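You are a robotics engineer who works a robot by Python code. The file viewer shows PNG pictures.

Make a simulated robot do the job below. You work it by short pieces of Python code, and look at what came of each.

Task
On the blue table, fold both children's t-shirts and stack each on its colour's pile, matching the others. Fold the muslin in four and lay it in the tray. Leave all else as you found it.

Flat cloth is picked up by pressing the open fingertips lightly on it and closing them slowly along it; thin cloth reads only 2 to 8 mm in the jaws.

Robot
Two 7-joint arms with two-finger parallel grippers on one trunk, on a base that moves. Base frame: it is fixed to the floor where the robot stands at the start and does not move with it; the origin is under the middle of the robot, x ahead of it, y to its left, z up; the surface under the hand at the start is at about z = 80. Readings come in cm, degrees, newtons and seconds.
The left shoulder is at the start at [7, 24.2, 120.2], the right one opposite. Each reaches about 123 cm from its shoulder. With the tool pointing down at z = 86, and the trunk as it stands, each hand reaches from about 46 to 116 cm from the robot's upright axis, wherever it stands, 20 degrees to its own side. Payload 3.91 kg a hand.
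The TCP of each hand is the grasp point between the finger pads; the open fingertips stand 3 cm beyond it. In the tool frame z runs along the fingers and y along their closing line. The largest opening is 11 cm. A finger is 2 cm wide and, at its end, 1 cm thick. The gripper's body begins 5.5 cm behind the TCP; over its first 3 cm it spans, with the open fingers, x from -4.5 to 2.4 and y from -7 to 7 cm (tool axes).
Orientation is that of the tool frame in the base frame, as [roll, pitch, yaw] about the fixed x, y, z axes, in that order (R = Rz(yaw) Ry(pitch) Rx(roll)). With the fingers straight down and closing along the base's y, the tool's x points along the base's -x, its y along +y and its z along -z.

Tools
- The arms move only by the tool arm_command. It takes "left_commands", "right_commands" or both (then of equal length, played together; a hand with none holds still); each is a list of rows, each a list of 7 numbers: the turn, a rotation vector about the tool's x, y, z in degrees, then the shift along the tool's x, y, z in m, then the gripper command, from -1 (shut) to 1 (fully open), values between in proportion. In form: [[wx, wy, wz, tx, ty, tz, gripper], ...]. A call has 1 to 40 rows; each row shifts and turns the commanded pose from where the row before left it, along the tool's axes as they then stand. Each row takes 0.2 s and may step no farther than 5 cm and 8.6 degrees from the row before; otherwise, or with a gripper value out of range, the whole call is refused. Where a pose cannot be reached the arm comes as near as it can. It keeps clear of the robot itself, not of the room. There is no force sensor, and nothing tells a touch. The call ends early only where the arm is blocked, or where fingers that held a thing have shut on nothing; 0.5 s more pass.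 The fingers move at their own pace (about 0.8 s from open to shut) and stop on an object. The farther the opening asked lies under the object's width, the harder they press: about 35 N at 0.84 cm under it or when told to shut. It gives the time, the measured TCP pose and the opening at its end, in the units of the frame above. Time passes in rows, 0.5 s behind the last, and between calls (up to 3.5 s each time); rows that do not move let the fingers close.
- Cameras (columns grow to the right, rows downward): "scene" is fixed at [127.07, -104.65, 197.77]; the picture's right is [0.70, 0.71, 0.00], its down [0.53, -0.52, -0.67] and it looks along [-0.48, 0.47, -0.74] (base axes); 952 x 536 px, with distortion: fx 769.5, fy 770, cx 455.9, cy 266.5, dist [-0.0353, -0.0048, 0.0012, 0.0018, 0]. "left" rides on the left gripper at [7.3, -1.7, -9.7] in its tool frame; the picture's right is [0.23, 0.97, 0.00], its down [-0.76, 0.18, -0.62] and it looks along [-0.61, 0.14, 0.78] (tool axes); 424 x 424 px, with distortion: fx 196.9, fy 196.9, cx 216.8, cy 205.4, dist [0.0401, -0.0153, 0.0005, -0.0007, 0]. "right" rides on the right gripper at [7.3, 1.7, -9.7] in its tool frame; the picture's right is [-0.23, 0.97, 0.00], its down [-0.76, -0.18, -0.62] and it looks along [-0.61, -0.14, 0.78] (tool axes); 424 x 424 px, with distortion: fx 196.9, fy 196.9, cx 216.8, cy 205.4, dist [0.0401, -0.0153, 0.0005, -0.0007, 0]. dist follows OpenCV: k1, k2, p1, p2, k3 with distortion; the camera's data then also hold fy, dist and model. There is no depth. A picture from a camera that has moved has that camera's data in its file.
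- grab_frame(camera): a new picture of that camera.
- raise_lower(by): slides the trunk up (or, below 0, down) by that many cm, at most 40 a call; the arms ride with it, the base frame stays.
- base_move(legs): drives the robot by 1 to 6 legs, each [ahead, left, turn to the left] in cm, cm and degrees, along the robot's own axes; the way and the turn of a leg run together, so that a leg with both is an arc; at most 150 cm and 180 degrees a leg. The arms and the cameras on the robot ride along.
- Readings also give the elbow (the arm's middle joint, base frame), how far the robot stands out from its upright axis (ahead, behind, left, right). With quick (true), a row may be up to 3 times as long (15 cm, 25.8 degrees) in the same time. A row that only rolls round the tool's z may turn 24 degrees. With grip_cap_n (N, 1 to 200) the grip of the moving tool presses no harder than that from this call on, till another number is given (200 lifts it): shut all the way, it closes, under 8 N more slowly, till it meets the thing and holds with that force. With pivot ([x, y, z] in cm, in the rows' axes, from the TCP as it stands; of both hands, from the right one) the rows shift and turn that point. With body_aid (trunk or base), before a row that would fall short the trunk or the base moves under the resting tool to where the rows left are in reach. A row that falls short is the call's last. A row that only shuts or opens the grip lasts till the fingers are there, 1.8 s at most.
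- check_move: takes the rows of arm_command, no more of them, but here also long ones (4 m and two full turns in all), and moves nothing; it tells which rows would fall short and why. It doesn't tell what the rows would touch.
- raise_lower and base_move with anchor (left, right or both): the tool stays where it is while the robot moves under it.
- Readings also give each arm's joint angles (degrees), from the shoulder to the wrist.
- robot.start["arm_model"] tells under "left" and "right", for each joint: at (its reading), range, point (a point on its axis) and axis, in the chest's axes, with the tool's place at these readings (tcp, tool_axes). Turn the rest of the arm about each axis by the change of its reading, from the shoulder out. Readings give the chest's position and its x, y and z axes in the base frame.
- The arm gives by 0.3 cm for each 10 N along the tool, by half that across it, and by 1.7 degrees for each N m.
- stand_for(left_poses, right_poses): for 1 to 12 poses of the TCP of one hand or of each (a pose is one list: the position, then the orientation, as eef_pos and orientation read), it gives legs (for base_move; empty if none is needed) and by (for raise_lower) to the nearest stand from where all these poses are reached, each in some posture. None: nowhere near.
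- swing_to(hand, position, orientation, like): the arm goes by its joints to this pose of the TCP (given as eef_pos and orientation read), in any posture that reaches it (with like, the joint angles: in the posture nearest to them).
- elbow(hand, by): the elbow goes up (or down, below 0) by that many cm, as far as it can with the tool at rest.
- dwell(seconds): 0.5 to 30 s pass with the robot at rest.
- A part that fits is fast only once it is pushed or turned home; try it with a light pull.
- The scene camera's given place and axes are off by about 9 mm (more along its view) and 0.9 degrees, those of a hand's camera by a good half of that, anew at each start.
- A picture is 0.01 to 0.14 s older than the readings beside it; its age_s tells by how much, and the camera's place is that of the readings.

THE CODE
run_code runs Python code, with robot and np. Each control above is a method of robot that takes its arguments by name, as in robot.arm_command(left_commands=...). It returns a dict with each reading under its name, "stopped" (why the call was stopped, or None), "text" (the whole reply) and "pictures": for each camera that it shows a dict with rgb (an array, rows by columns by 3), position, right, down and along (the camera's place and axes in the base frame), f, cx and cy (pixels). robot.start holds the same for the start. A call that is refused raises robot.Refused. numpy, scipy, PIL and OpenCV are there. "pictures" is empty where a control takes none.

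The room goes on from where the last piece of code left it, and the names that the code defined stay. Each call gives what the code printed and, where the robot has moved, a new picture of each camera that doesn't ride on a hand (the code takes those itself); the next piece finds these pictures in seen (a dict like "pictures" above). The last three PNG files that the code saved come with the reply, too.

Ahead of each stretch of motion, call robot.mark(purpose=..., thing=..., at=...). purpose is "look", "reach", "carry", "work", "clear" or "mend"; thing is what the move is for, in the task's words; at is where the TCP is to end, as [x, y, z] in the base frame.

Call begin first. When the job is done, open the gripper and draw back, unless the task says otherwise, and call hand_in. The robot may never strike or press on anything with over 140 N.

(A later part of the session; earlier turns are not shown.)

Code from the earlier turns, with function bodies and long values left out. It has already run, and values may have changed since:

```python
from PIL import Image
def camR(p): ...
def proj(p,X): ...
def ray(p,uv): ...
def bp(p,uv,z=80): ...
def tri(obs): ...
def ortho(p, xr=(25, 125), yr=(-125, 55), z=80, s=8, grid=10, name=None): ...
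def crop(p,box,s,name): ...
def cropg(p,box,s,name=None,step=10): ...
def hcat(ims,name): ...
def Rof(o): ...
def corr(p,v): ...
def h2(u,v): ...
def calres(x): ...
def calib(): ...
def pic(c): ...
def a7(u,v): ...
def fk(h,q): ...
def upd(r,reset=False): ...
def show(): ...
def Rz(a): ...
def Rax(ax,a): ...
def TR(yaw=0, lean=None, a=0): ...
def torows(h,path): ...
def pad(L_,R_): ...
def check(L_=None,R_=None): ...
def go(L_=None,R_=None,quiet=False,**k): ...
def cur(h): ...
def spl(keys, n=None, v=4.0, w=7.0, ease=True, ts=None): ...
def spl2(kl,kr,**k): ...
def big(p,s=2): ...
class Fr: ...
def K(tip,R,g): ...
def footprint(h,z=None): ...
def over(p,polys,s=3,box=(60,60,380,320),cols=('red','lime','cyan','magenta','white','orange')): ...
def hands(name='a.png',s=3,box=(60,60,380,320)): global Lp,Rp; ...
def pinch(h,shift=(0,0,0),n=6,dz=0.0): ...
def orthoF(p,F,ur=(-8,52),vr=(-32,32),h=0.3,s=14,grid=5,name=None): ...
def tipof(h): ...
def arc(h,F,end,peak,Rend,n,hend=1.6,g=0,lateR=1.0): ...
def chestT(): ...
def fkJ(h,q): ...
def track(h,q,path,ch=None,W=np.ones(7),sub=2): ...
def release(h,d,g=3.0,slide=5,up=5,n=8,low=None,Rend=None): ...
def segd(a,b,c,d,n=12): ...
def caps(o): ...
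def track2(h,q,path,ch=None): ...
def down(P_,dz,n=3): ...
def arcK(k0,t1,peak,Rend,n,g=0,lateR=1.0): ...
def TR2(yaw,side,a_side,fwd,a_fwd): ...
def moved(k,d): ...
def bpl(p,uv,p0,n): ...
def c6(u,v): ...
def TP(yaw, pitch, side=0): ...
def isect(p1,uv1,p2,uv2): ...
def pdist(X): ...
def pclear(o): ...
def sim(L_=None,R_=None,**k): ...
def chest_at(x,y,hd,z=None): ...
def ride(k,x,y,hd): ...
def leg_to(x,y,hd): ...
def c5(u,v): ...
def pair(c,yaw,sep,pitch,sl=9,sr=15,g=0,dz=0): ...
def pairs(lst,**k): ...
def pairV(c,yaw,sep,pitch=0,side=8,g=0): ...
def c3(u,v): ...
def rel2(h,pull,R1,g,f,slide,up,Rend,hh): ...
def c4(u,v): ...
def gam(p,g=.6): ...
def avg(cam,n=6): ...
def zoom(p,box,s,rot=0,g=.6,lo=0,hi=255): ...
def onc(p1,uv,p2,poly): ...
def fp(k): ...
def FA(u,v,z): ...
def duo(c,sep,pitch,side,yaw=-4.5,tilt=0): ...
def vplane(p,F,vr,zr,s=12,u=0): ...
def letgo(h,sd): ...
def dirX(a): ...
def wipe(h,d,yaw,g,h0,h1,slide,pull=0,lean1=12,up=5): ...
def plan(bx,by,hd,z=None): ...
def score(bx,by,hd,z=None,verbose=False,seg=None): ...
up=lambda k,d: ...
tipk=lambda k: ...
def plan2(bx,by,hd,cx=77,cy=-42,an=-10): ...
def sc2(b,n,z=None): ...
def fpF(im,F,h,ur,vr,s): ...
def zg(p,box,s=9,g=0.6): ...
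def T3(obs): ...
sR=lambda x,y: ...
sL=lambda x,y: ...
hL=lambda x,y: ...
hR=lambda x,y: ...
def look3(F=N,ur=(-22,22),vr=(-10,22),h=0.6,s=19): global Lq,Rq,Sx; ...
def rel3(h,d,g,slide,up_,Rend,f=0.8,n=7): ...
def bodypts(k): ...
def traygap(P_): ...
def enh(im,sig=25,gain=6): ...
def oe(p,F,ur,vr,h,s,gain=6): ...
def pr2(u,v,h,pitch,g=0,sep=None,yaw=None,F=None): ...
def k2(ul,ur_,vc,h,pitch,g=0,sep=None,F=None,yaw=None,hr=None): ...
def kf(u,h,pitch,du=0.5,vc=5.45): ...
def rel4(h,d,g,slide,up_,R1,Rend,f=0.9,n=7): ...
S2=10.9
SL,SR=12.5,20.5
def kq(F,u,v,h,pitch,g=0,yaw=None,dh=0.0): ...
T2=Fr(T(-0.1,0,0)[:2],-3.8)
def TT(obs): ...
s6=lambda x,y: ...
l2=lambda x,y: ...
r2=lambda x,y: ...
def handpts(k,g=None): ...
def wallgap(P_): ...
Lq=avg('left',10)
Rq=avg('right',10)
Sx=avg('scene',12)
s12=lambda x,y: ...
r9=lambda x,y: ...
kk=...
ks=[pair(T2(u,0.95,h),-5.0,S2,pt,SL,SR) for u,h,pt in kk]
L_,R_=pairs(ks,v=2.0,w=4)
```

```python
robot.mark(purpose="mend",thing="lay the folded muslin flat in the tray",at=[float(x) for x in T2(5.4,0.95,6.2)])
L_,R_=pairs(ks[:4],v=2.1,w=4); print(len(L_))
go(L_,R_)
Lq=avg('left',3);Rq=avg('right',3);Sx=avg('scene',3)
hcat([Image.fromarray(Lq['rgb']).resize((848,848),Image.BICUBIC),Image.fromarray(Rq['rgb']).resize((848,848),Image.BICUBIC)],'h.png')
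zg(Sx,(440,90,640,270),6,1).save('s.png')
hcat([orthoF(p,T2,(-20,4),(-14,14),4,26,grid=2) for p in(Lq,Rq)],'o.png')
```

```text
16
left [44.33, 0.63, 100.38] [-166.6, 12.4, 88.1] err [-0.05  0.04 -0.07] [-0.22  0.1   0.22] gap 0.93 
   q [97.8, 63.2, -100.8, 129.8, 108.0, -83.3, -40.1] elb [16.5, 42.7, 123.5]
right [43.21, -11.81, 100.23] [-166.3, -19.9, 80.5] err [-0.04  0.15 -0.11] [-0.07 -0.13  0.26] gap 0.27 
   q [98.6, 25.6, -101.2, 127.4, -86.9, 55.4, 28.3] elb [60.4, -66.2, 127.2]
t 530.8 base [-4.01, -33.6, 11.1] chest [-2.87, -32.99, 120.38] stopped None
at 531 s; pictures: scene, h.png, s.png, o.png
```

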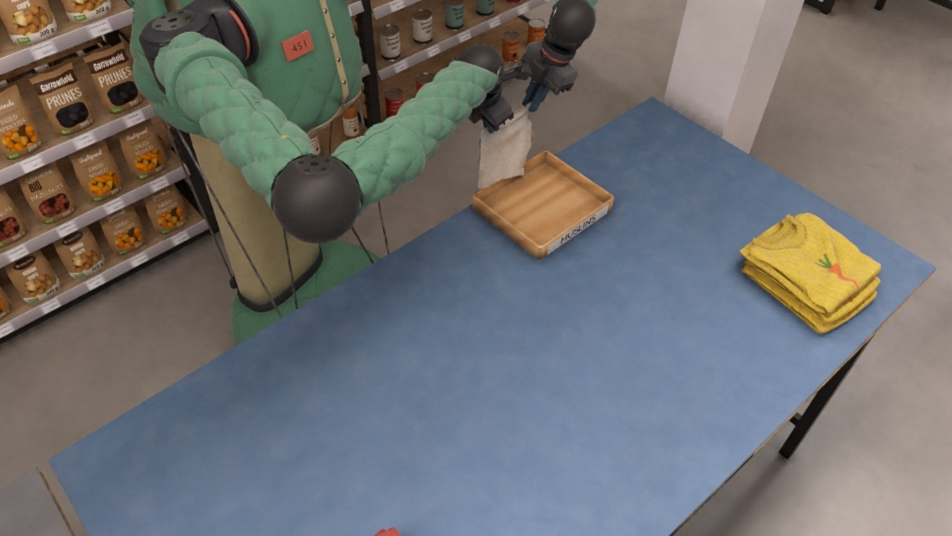

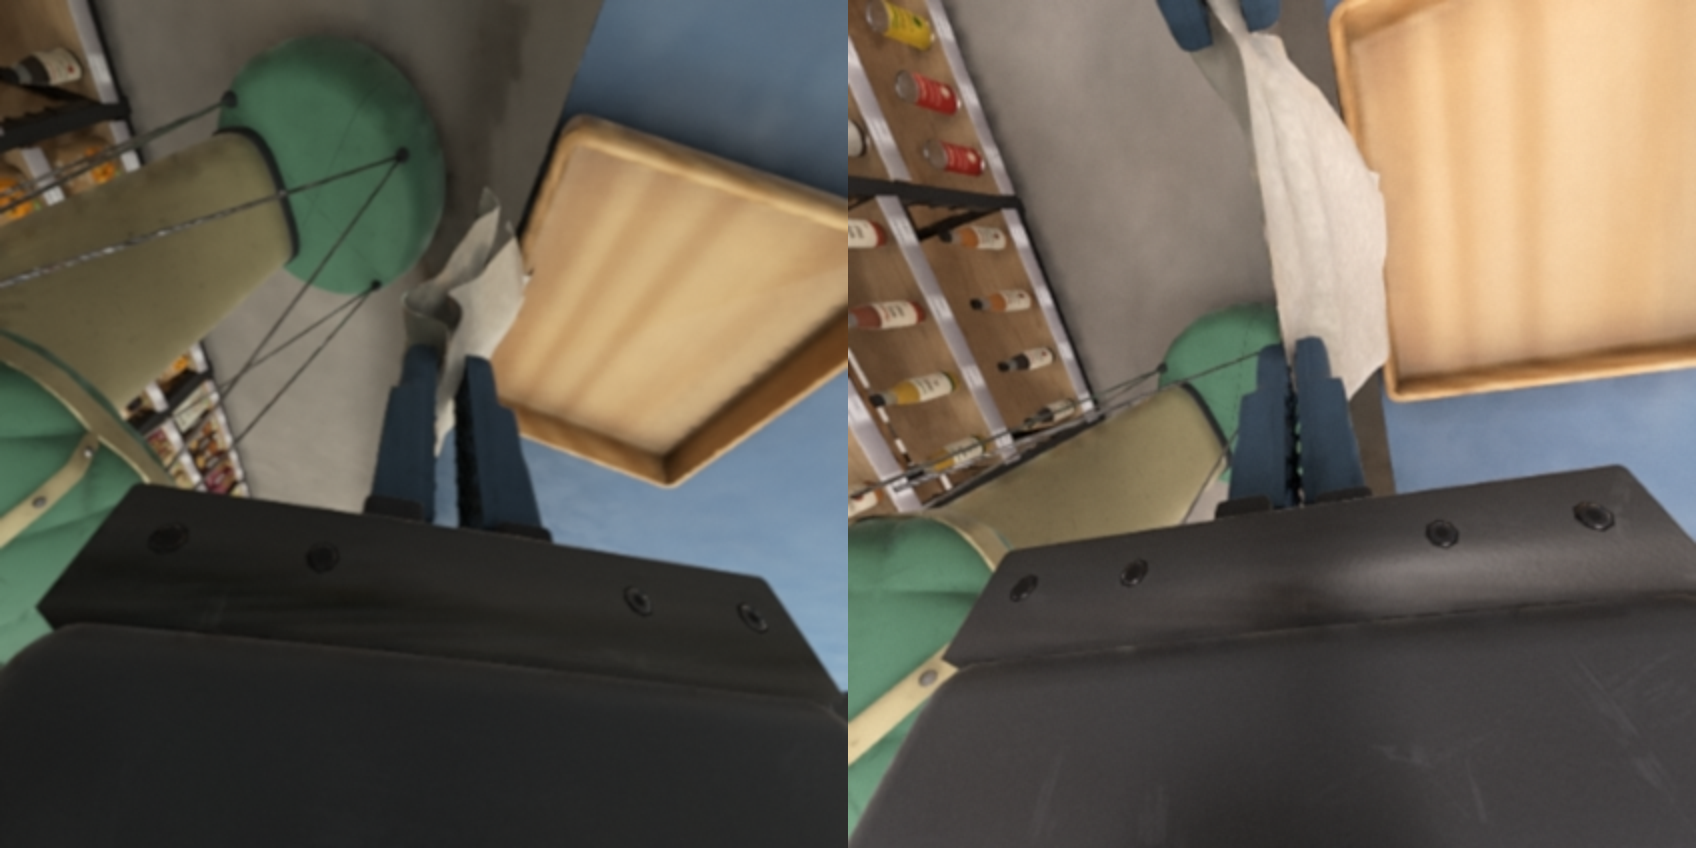

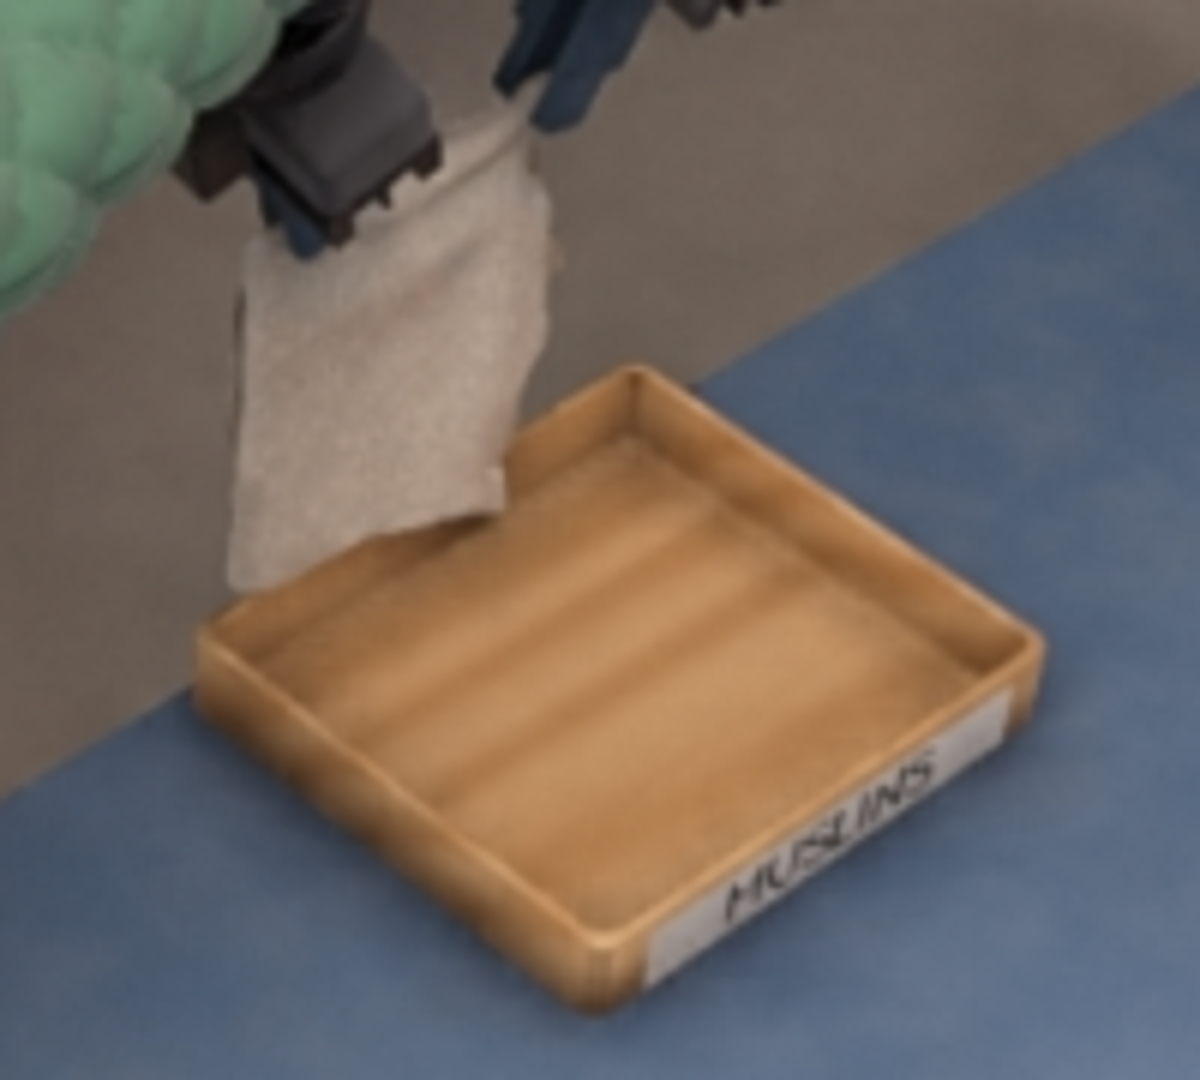

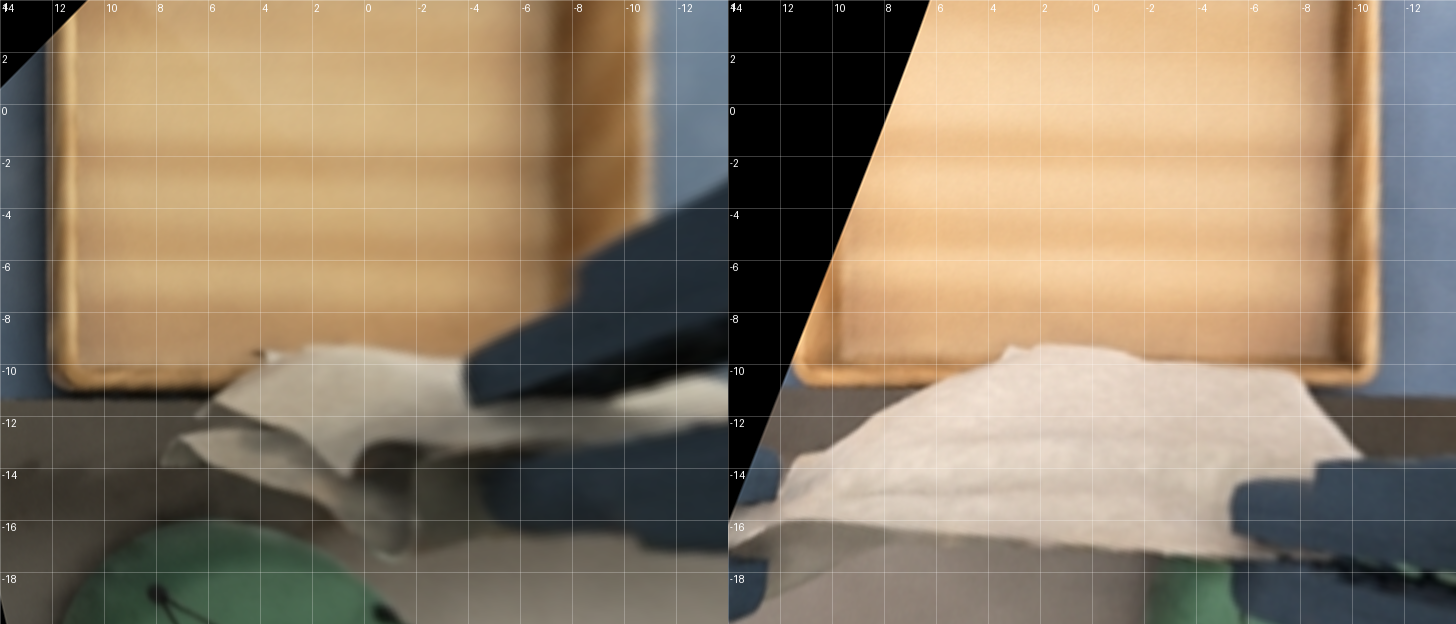

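```python
ks2=[pair(T2(u,0.95,h),-5.0,S2,pt,SL,SR) for u,h,pt in[(-15.2,17.6,14),(-15.6,15.2,15)]]
L_,R_=pairs(ks2,n=6); sim(L_,R_)
go(L_,R_)
Lq=avg('left',3);Rq=avg('right',3);Sx=avg('scene',3)
hcat([Image.fromarray(Lq['rgb']).resize((848,848),Image.BICUBIC),Image.fromarray(Rq['rgb']).resize((848,848),Image.BICUBIC)],'h.png')
zg(Sx,(440,90,640,270),6,1).save('s.png')
```

```text
min clearance 3.2 (parts 2,4) at row 0
L elbow min z 122.1 at [ 15.73  43.61 122.08] end [ 15.73  43.61 122.08] miss 0.0 
   qmin [  96.   63. -103.  129.  107.  -84.  -40.] qmax [  98.   64. -101.  132.  108.  -83.  -39.] qend [  96.   64. -103.  131.  107.  -83.  -39.]
R elbow min z 125.3 at [ 60.63 -64.91 125.29] end [ 60.63 -64.91 125.29] miss 0.0 
   qmin [  96.   25. -103.  127.  -89.   53.   28.] qmax [  98.   26. -101.  129.  -86.   55.   31.] qend [  96.   25. -103.  129.  -89.   53.   31.]
pillar clearance 22.4 at row 0
left [41.12, 0.85, 97.9] [-164.6, 12.2, 88.6] err [-0.06  0.05 -0.13] [-0.13  0.06  0.3 ] gap 0.93 
   q [95.3, 65.2, -101.6, 132.6, 106.2, -83.0, -39.0] elb [14.8, 43.3, 122.3]
right [40.02, -11.62, 97.72] [-164.0, -20.0, 79.5] err [-0.04  0.13 -0.19] [ 0.23 -0.01  0.04] gap 0.27 
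   q [96.4, 24.3, -102.7, 129.4, -90.5, 53.2, 32.6] elb [60.9, -64.9, 125.4]
t 532.7 base [-4.01, -33.6, 11.1] chest [-2.89, -32.97, 120.52] stopped None
at 534 s; pictures: scene, h.png, s.png
```

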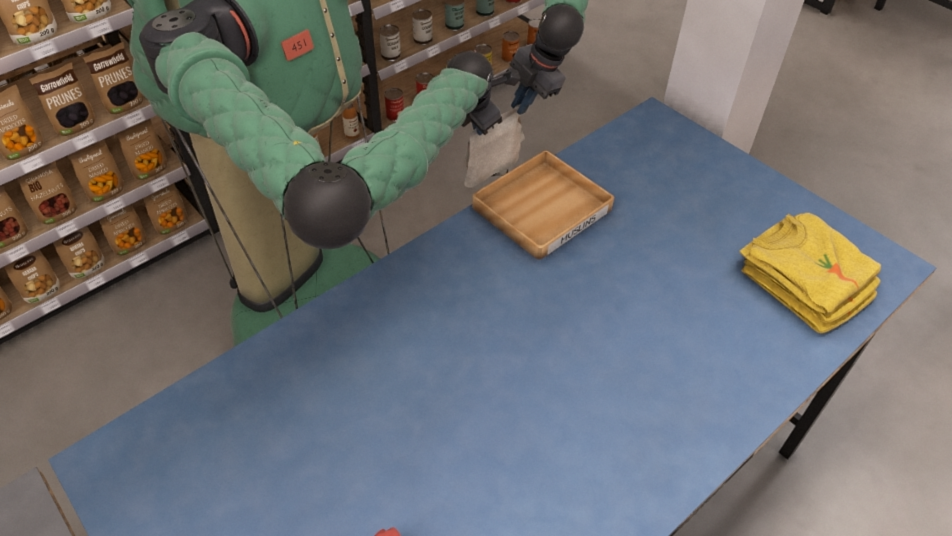

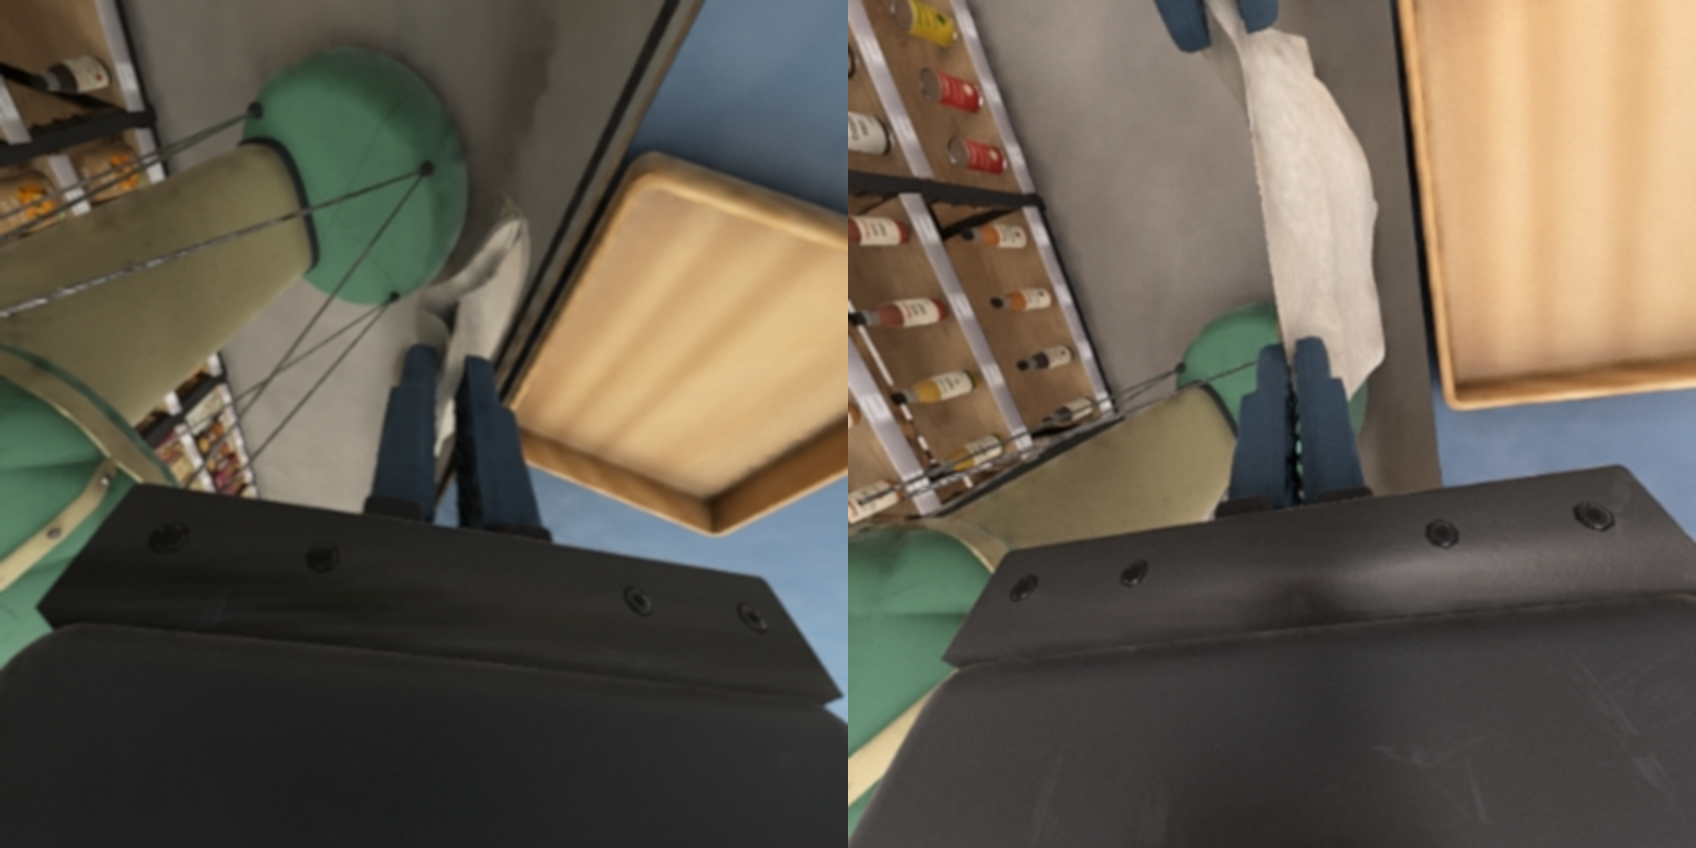

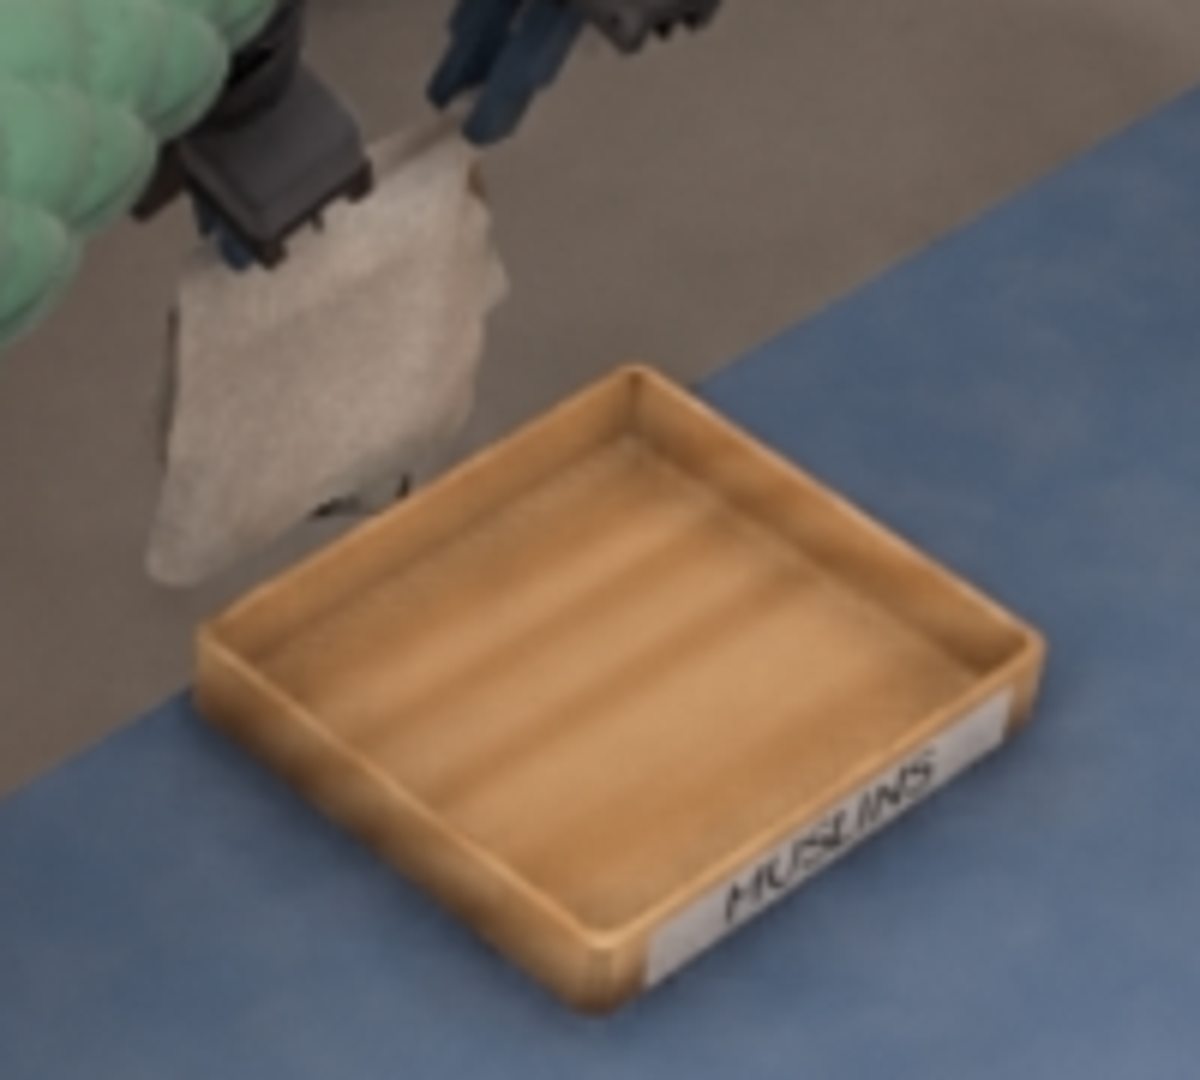

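```python
ks3=[pair(T2(u,0.95,h),-5.0,S2,pt,SL,SR) for u,h,pt in[(-12.3,14.3,17),(-8.0,12.3,20),(-3.5,9.3,24),(1.0,6.1,28),(3.9,3.7,30)]]
L_,R_=pairs(ks3,v=1.7,w=4); print(len(L_),wallgap(L_),wallgap(R_))
go(L_,R_)
Lq=avg('left',4);Rq=avg('right',4);Sx=avg('scene',2)
hcat([Image.fromarray(Lq['rgb']).resize((848,848),Image.BICUBIC),Image.fromarray(Rq['rgb']).resize((848,848),Image.BICUBIC)],'h.png')
hcat([orthoF(p,T2,(-14,14),(-14,14),1.0,26,grid=2) for p in(Lq,Rq)],'o.png')
```

```text
18 (np.float64(2.4), 17) (np.float64(2.6), 17)
left [61.23, -0.54, 86.09] [-149.5, 10.9, 91.2] err [-0.12  0.01 -0.15] [-0.09 -0.1  -0.11] gap 0.93 
   q [87.4, 42.9, -105.2, 97.5, 113.7, -89.0, -51.7] elb [33.1, 33.2, 117.6]
right [60.2, -13.01, 86.06] [-148.4, -17.8, 74.5] err [ 0.01  0.09 -0.07] [ 0.13 -0.08  0.07] gap 0.25 
   q [81.9, 28.8, -99.5, 101.4, -67.6, 59.2, -6.6] elb [59.7, -69.1, 112.9]
t 538.2 base [-4.01, -33.6, 11.1] chest [-2.62, -33.06, 120.39] stopped None
at 538 s; pictures: scene, h.png, o.png
```

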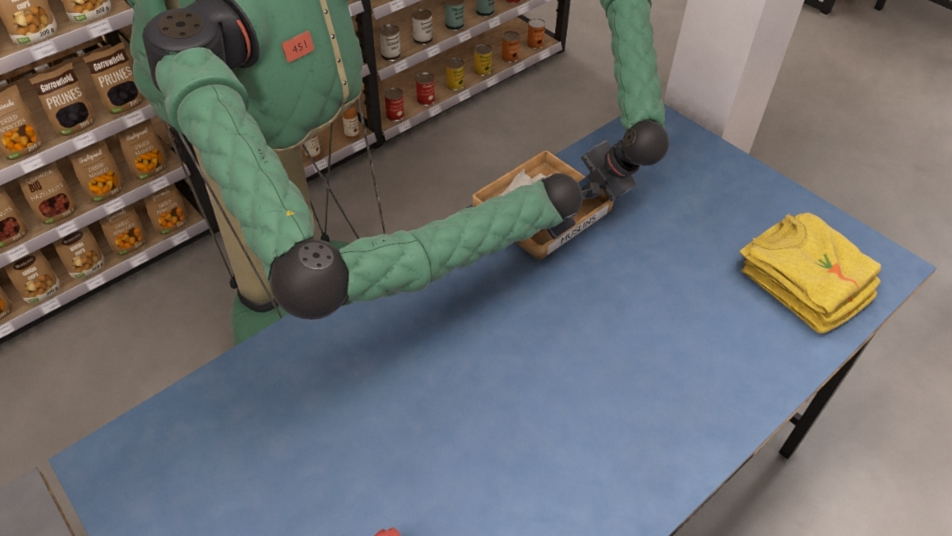

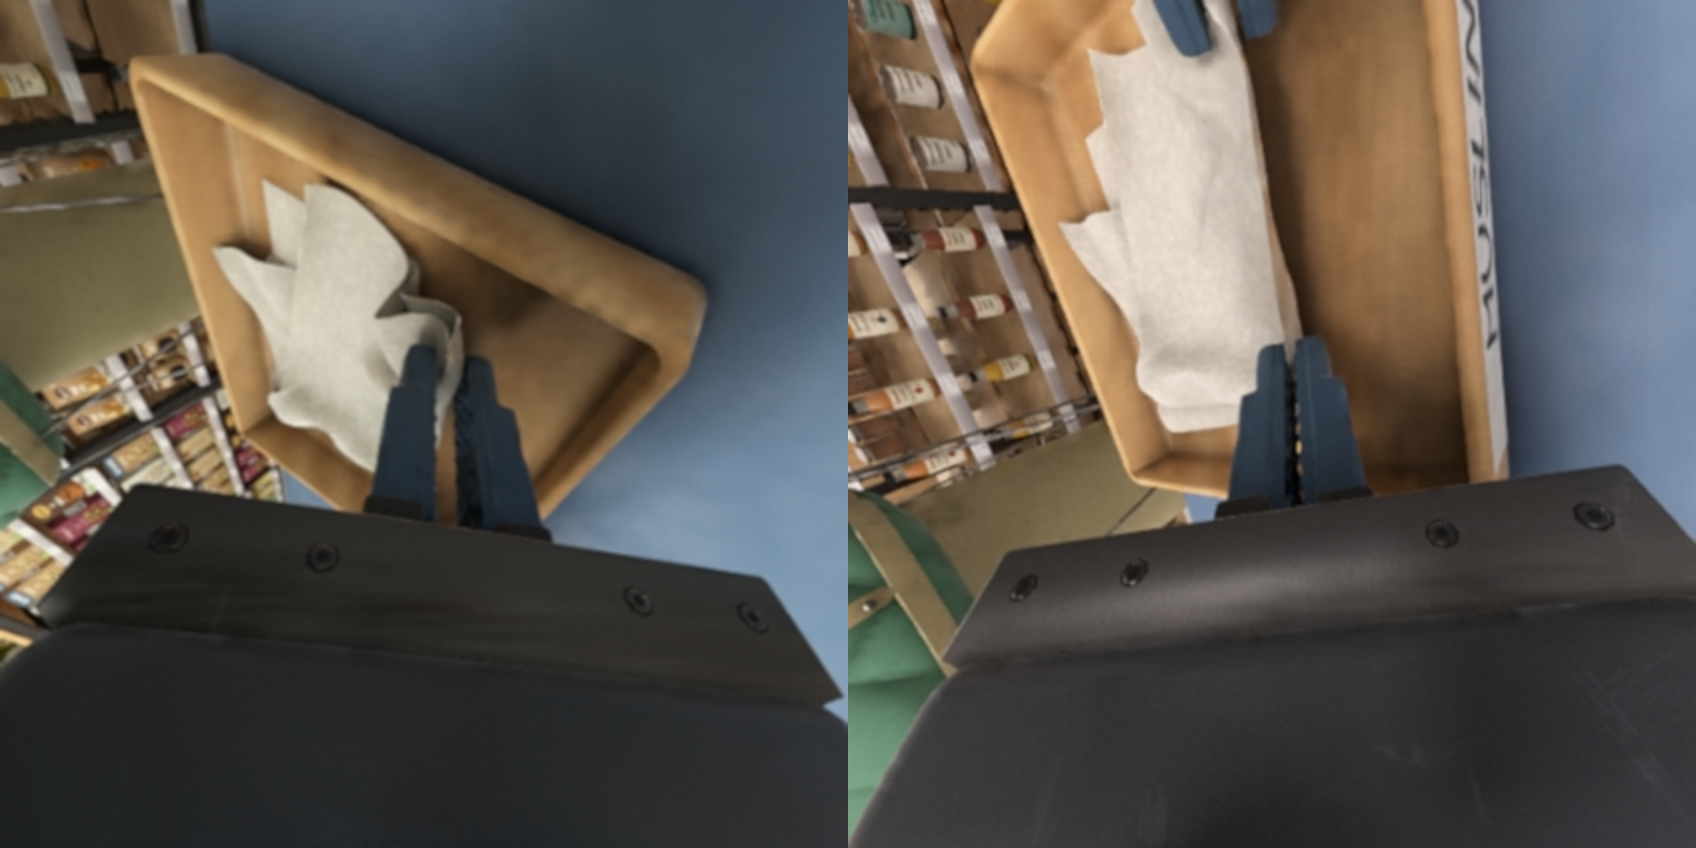

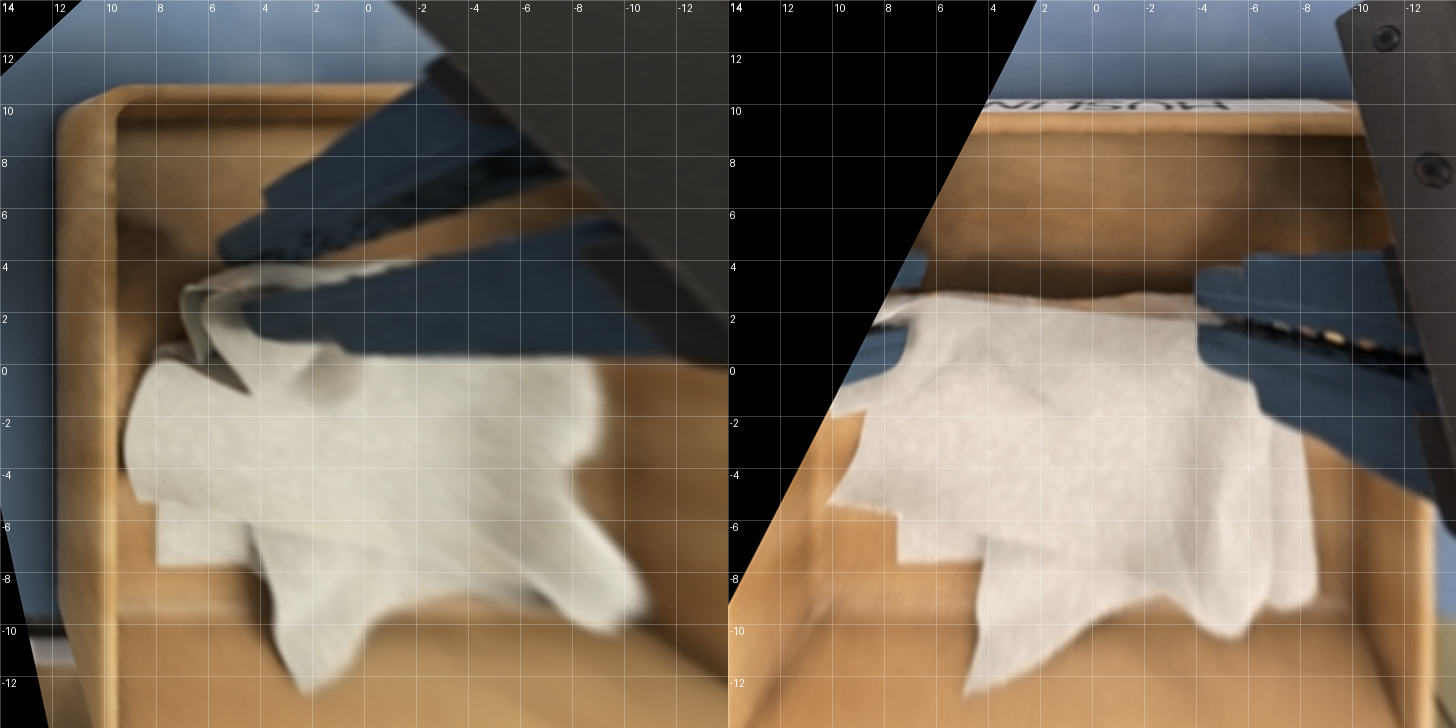

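```python
e=pair(T2(4.95,0.85,2.6),-5.0,S2,21,SL,SR)
L_,R_=pairs([e],n=3); print(wallgap(L_),wallgap(R_))
go(L_,R_,quiet=True)
def rel5(h,g,g0,Rend,end):
    p,R,_=cur(h); t=tipof(h); yv=R[:,1]*np.sign(R[2,1]); t1=t+yv*(g-g0)/2
    out=[K(t+(t1-t)*.45,R,g0+(g-g0)*.45),K(t+(t1-t)*.85,R,g0+(g-g0)*.85),K(t1,R,g),K(t1,R,g)]
    return out+spl([K(t1,R,g),K(t1+[0,0,4.5]+T2.u*1.5,R,g),K(end,Rend,g)],n=8)
e2=pair(T2(4.0,0.85,13),-5.0,S2+1,12,SL,SR)
L_=rel5('left',3.4,0.9,e2[0][1],tipk(e2[0])); R_=rel5('right',3.4,0.3,e2[1][1],tipk(e2[1]))
print(wallgap(L_),wallgap(R_)); sim(L_,R_)
robot.mark(purpose="clear",thing="folded muslin in the tray",at=[float(x) for x in e2[0][0]])
if min(wallgap(L_)[0],wallgap(R_)[0])>=0.9:
    go(L_,R_)
    Lq=avg('left',4);Rq=avg('right',4);Sx=avg('scene',2)
    hcat([Image.fromarray(Lq['rgb']).resize((848,848),Image.BICUBIC),Image.fromarray(Rq['rgb']).resize((848,848),Image.BICUBIC)],'h.png')
    hcat([orthoF(p,T2,(-14,14),(-14,14),1.3,22,grid=2) for p in(Sx,Lq,Rq)],'o.png')
```

```text
(np.float64(1.5), 2) (np.float64(1.7), 2)
(np.float64(1.5), 4) (np.float64(2.0), 4)
min clearance 3.2 (parts 2,4) at row 5
L elbow min z 116.8 at [ 32.25  34.52 116.82] end [ 28.56  37.35 121.5 ] miss 0.0 
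   qmin [  87.   44. -104.  100.  107.  -85.  -52.] qmax [  93.   49. -101.  107.  110.  -82.  -49.] qend [  93.   49. -101.  107.  107.  -82.  -49.]
R elbow min z 114.9 at [ 60.01 -68.38 114.95] end [ 59.93 -69.65 122.75] miss 0.0 
   qmin [  84.   29. -103.  103.  -80.   55.   -4.] qmax [  93.   30. -101.  111.  -74.   58.    4.] qend [  93.   30. -102.  111.  -80.   57.    4.]
pillar clearance 14.7 at row 6
left [60.62, -0.05, 95.7] [-167.7, 12.1, 87.5] err [-0.01  0.04 -0.16] [ 0.12  0.01 -0.14] gap 3.44 
   q [93.4, 50.1, -100.6, 108.9, 106.3, -82.1, -48.6] elb [27.7, 37.2, 122.0]
right [59.45, -13.62, 95.64] [-167.4, -20.3, 80.6] err [ 0.03  0.01 -0.11] [ 0.24 -0.22 -0.02] gap 3.34 
   q [93.9, 30.1, -101.9, 112.0, -81.5, 57.4, 6.1] elb [59.9, -70.2, 122.9]
t 542.1 base [-4.01, -33.6, 11.1] chest [-2.68, -33.05, 120.35] stopped None
at 542 s; pictures: scene, h.png, o.png
```

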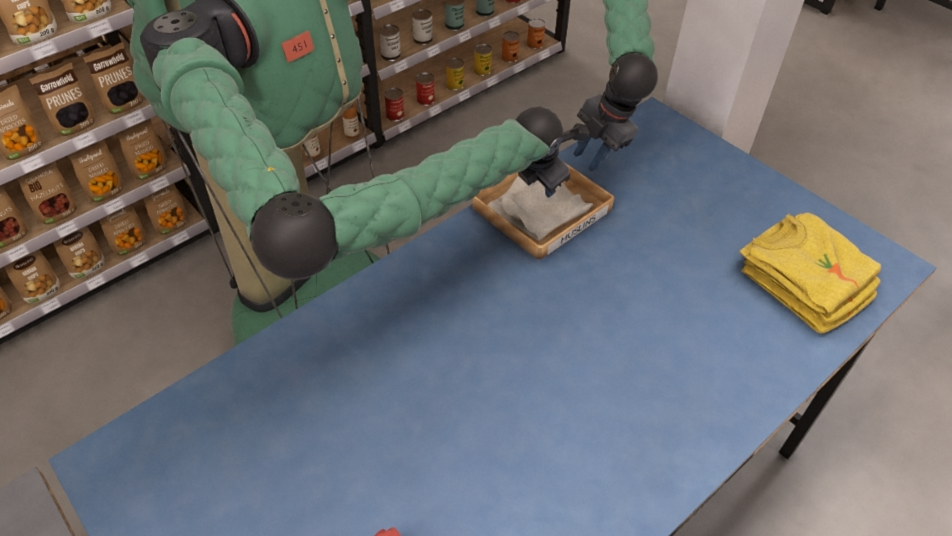

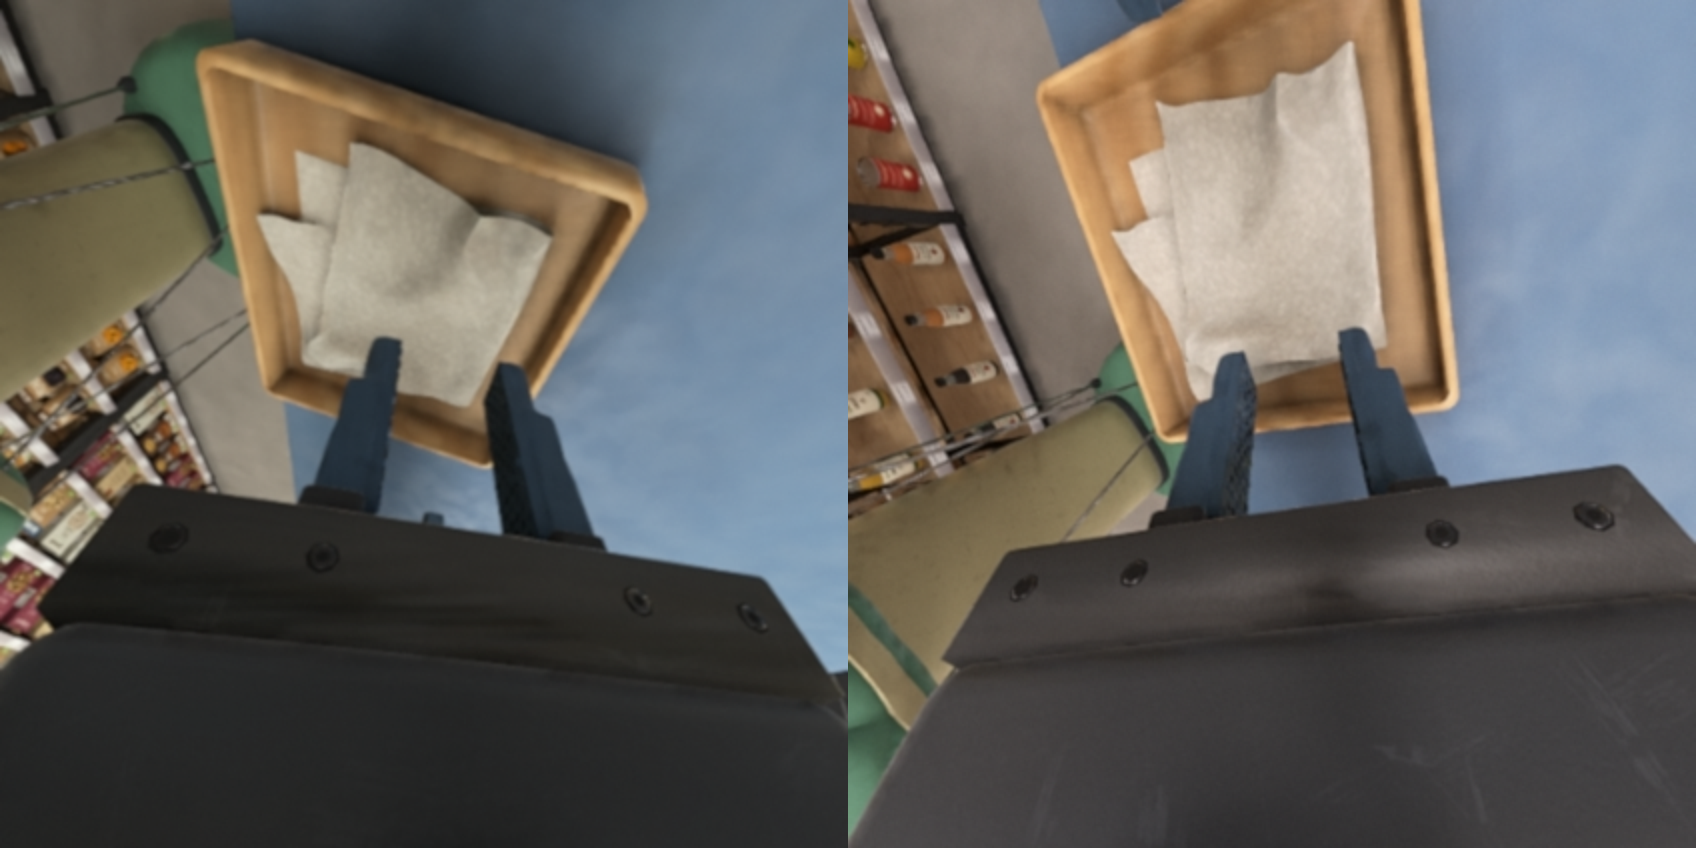

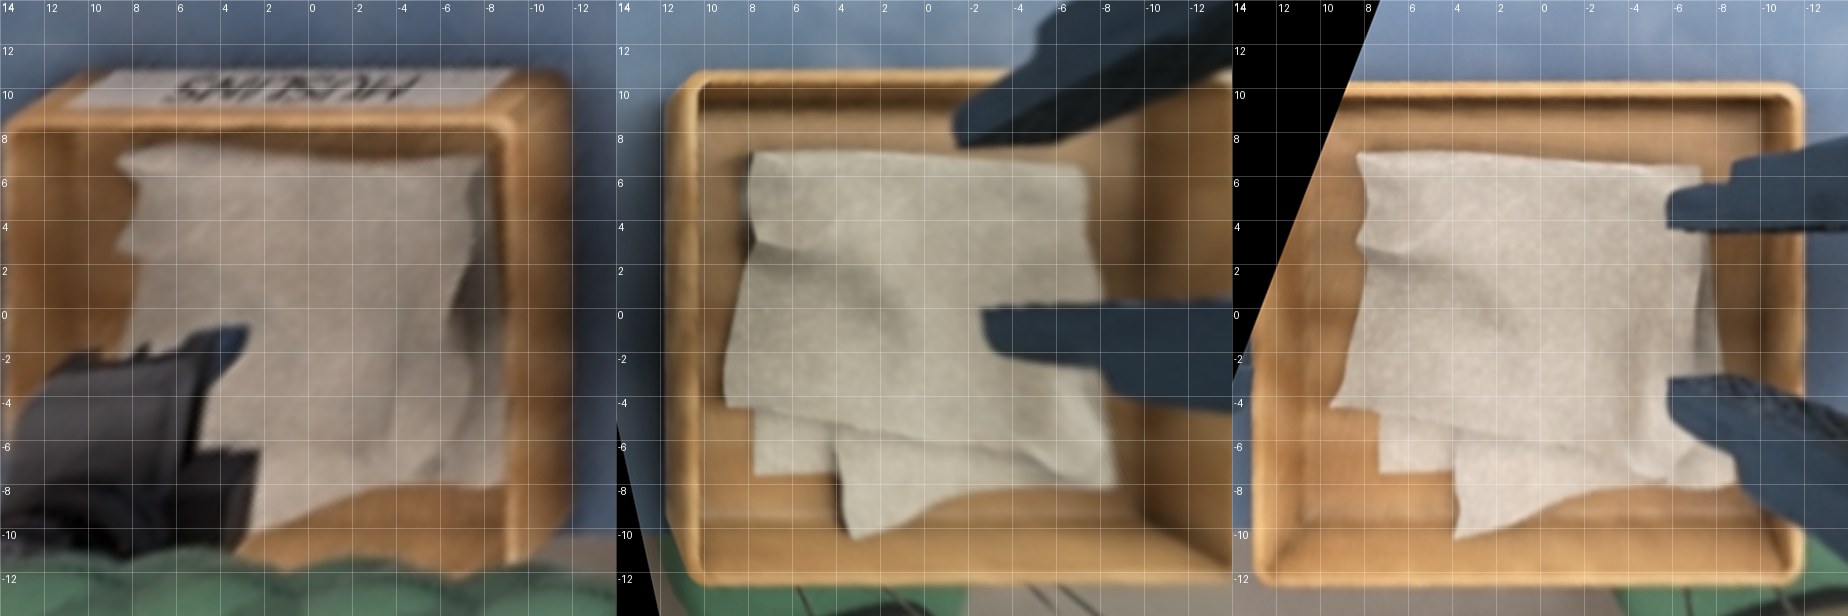

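```python
Lq=avg('left',10);Rq=avg('right',10);Sx=avg('scene',10)
for nm,a,b in[('inner-far',(257,214),(1112,232)),('bottom',(296,151),(1130,161)),('top',(350,143),(1156,101)),('pleat',(481,216),(1277,73)),('fold left',(552,237),(1352,41)),('fold right',(470,405),(1385,346))]:
    print(nm,TT([(Lq,l2(*a)),(Rq,r2(*b))]))
zg(Lq,(115,55,295,225),7,1).save('l.png'); zg(Rq,(120,10,285,215),6,1.5).save('r.png'); zg(Sx,(470,145,620,260),9,1).save('s.png')
```

```text
inner-far (array([-10. ,   3.8]), np.float64(1.9), array([0.03, 0.03]))
bottom (array([-7.7,  7.5]), np.float64(0.8), array([0.06, 0.06]))
top (array([-4.1,  9.3]), np.float64(2.1), array([0.05, 0.05]))
pleat (array([3.2, 8. ]), np.float64(2.2), array([0.01, 0.01]))
fold left (array([7. , 8.1]), np.float64(2.0), array([0.03, 0.03]))
fold right (array([ 6.5, -7.3]), np.float64(0.8), array([0.13, 0.13]))
at 542 s; pictures: l.png, r.png, s.png
```

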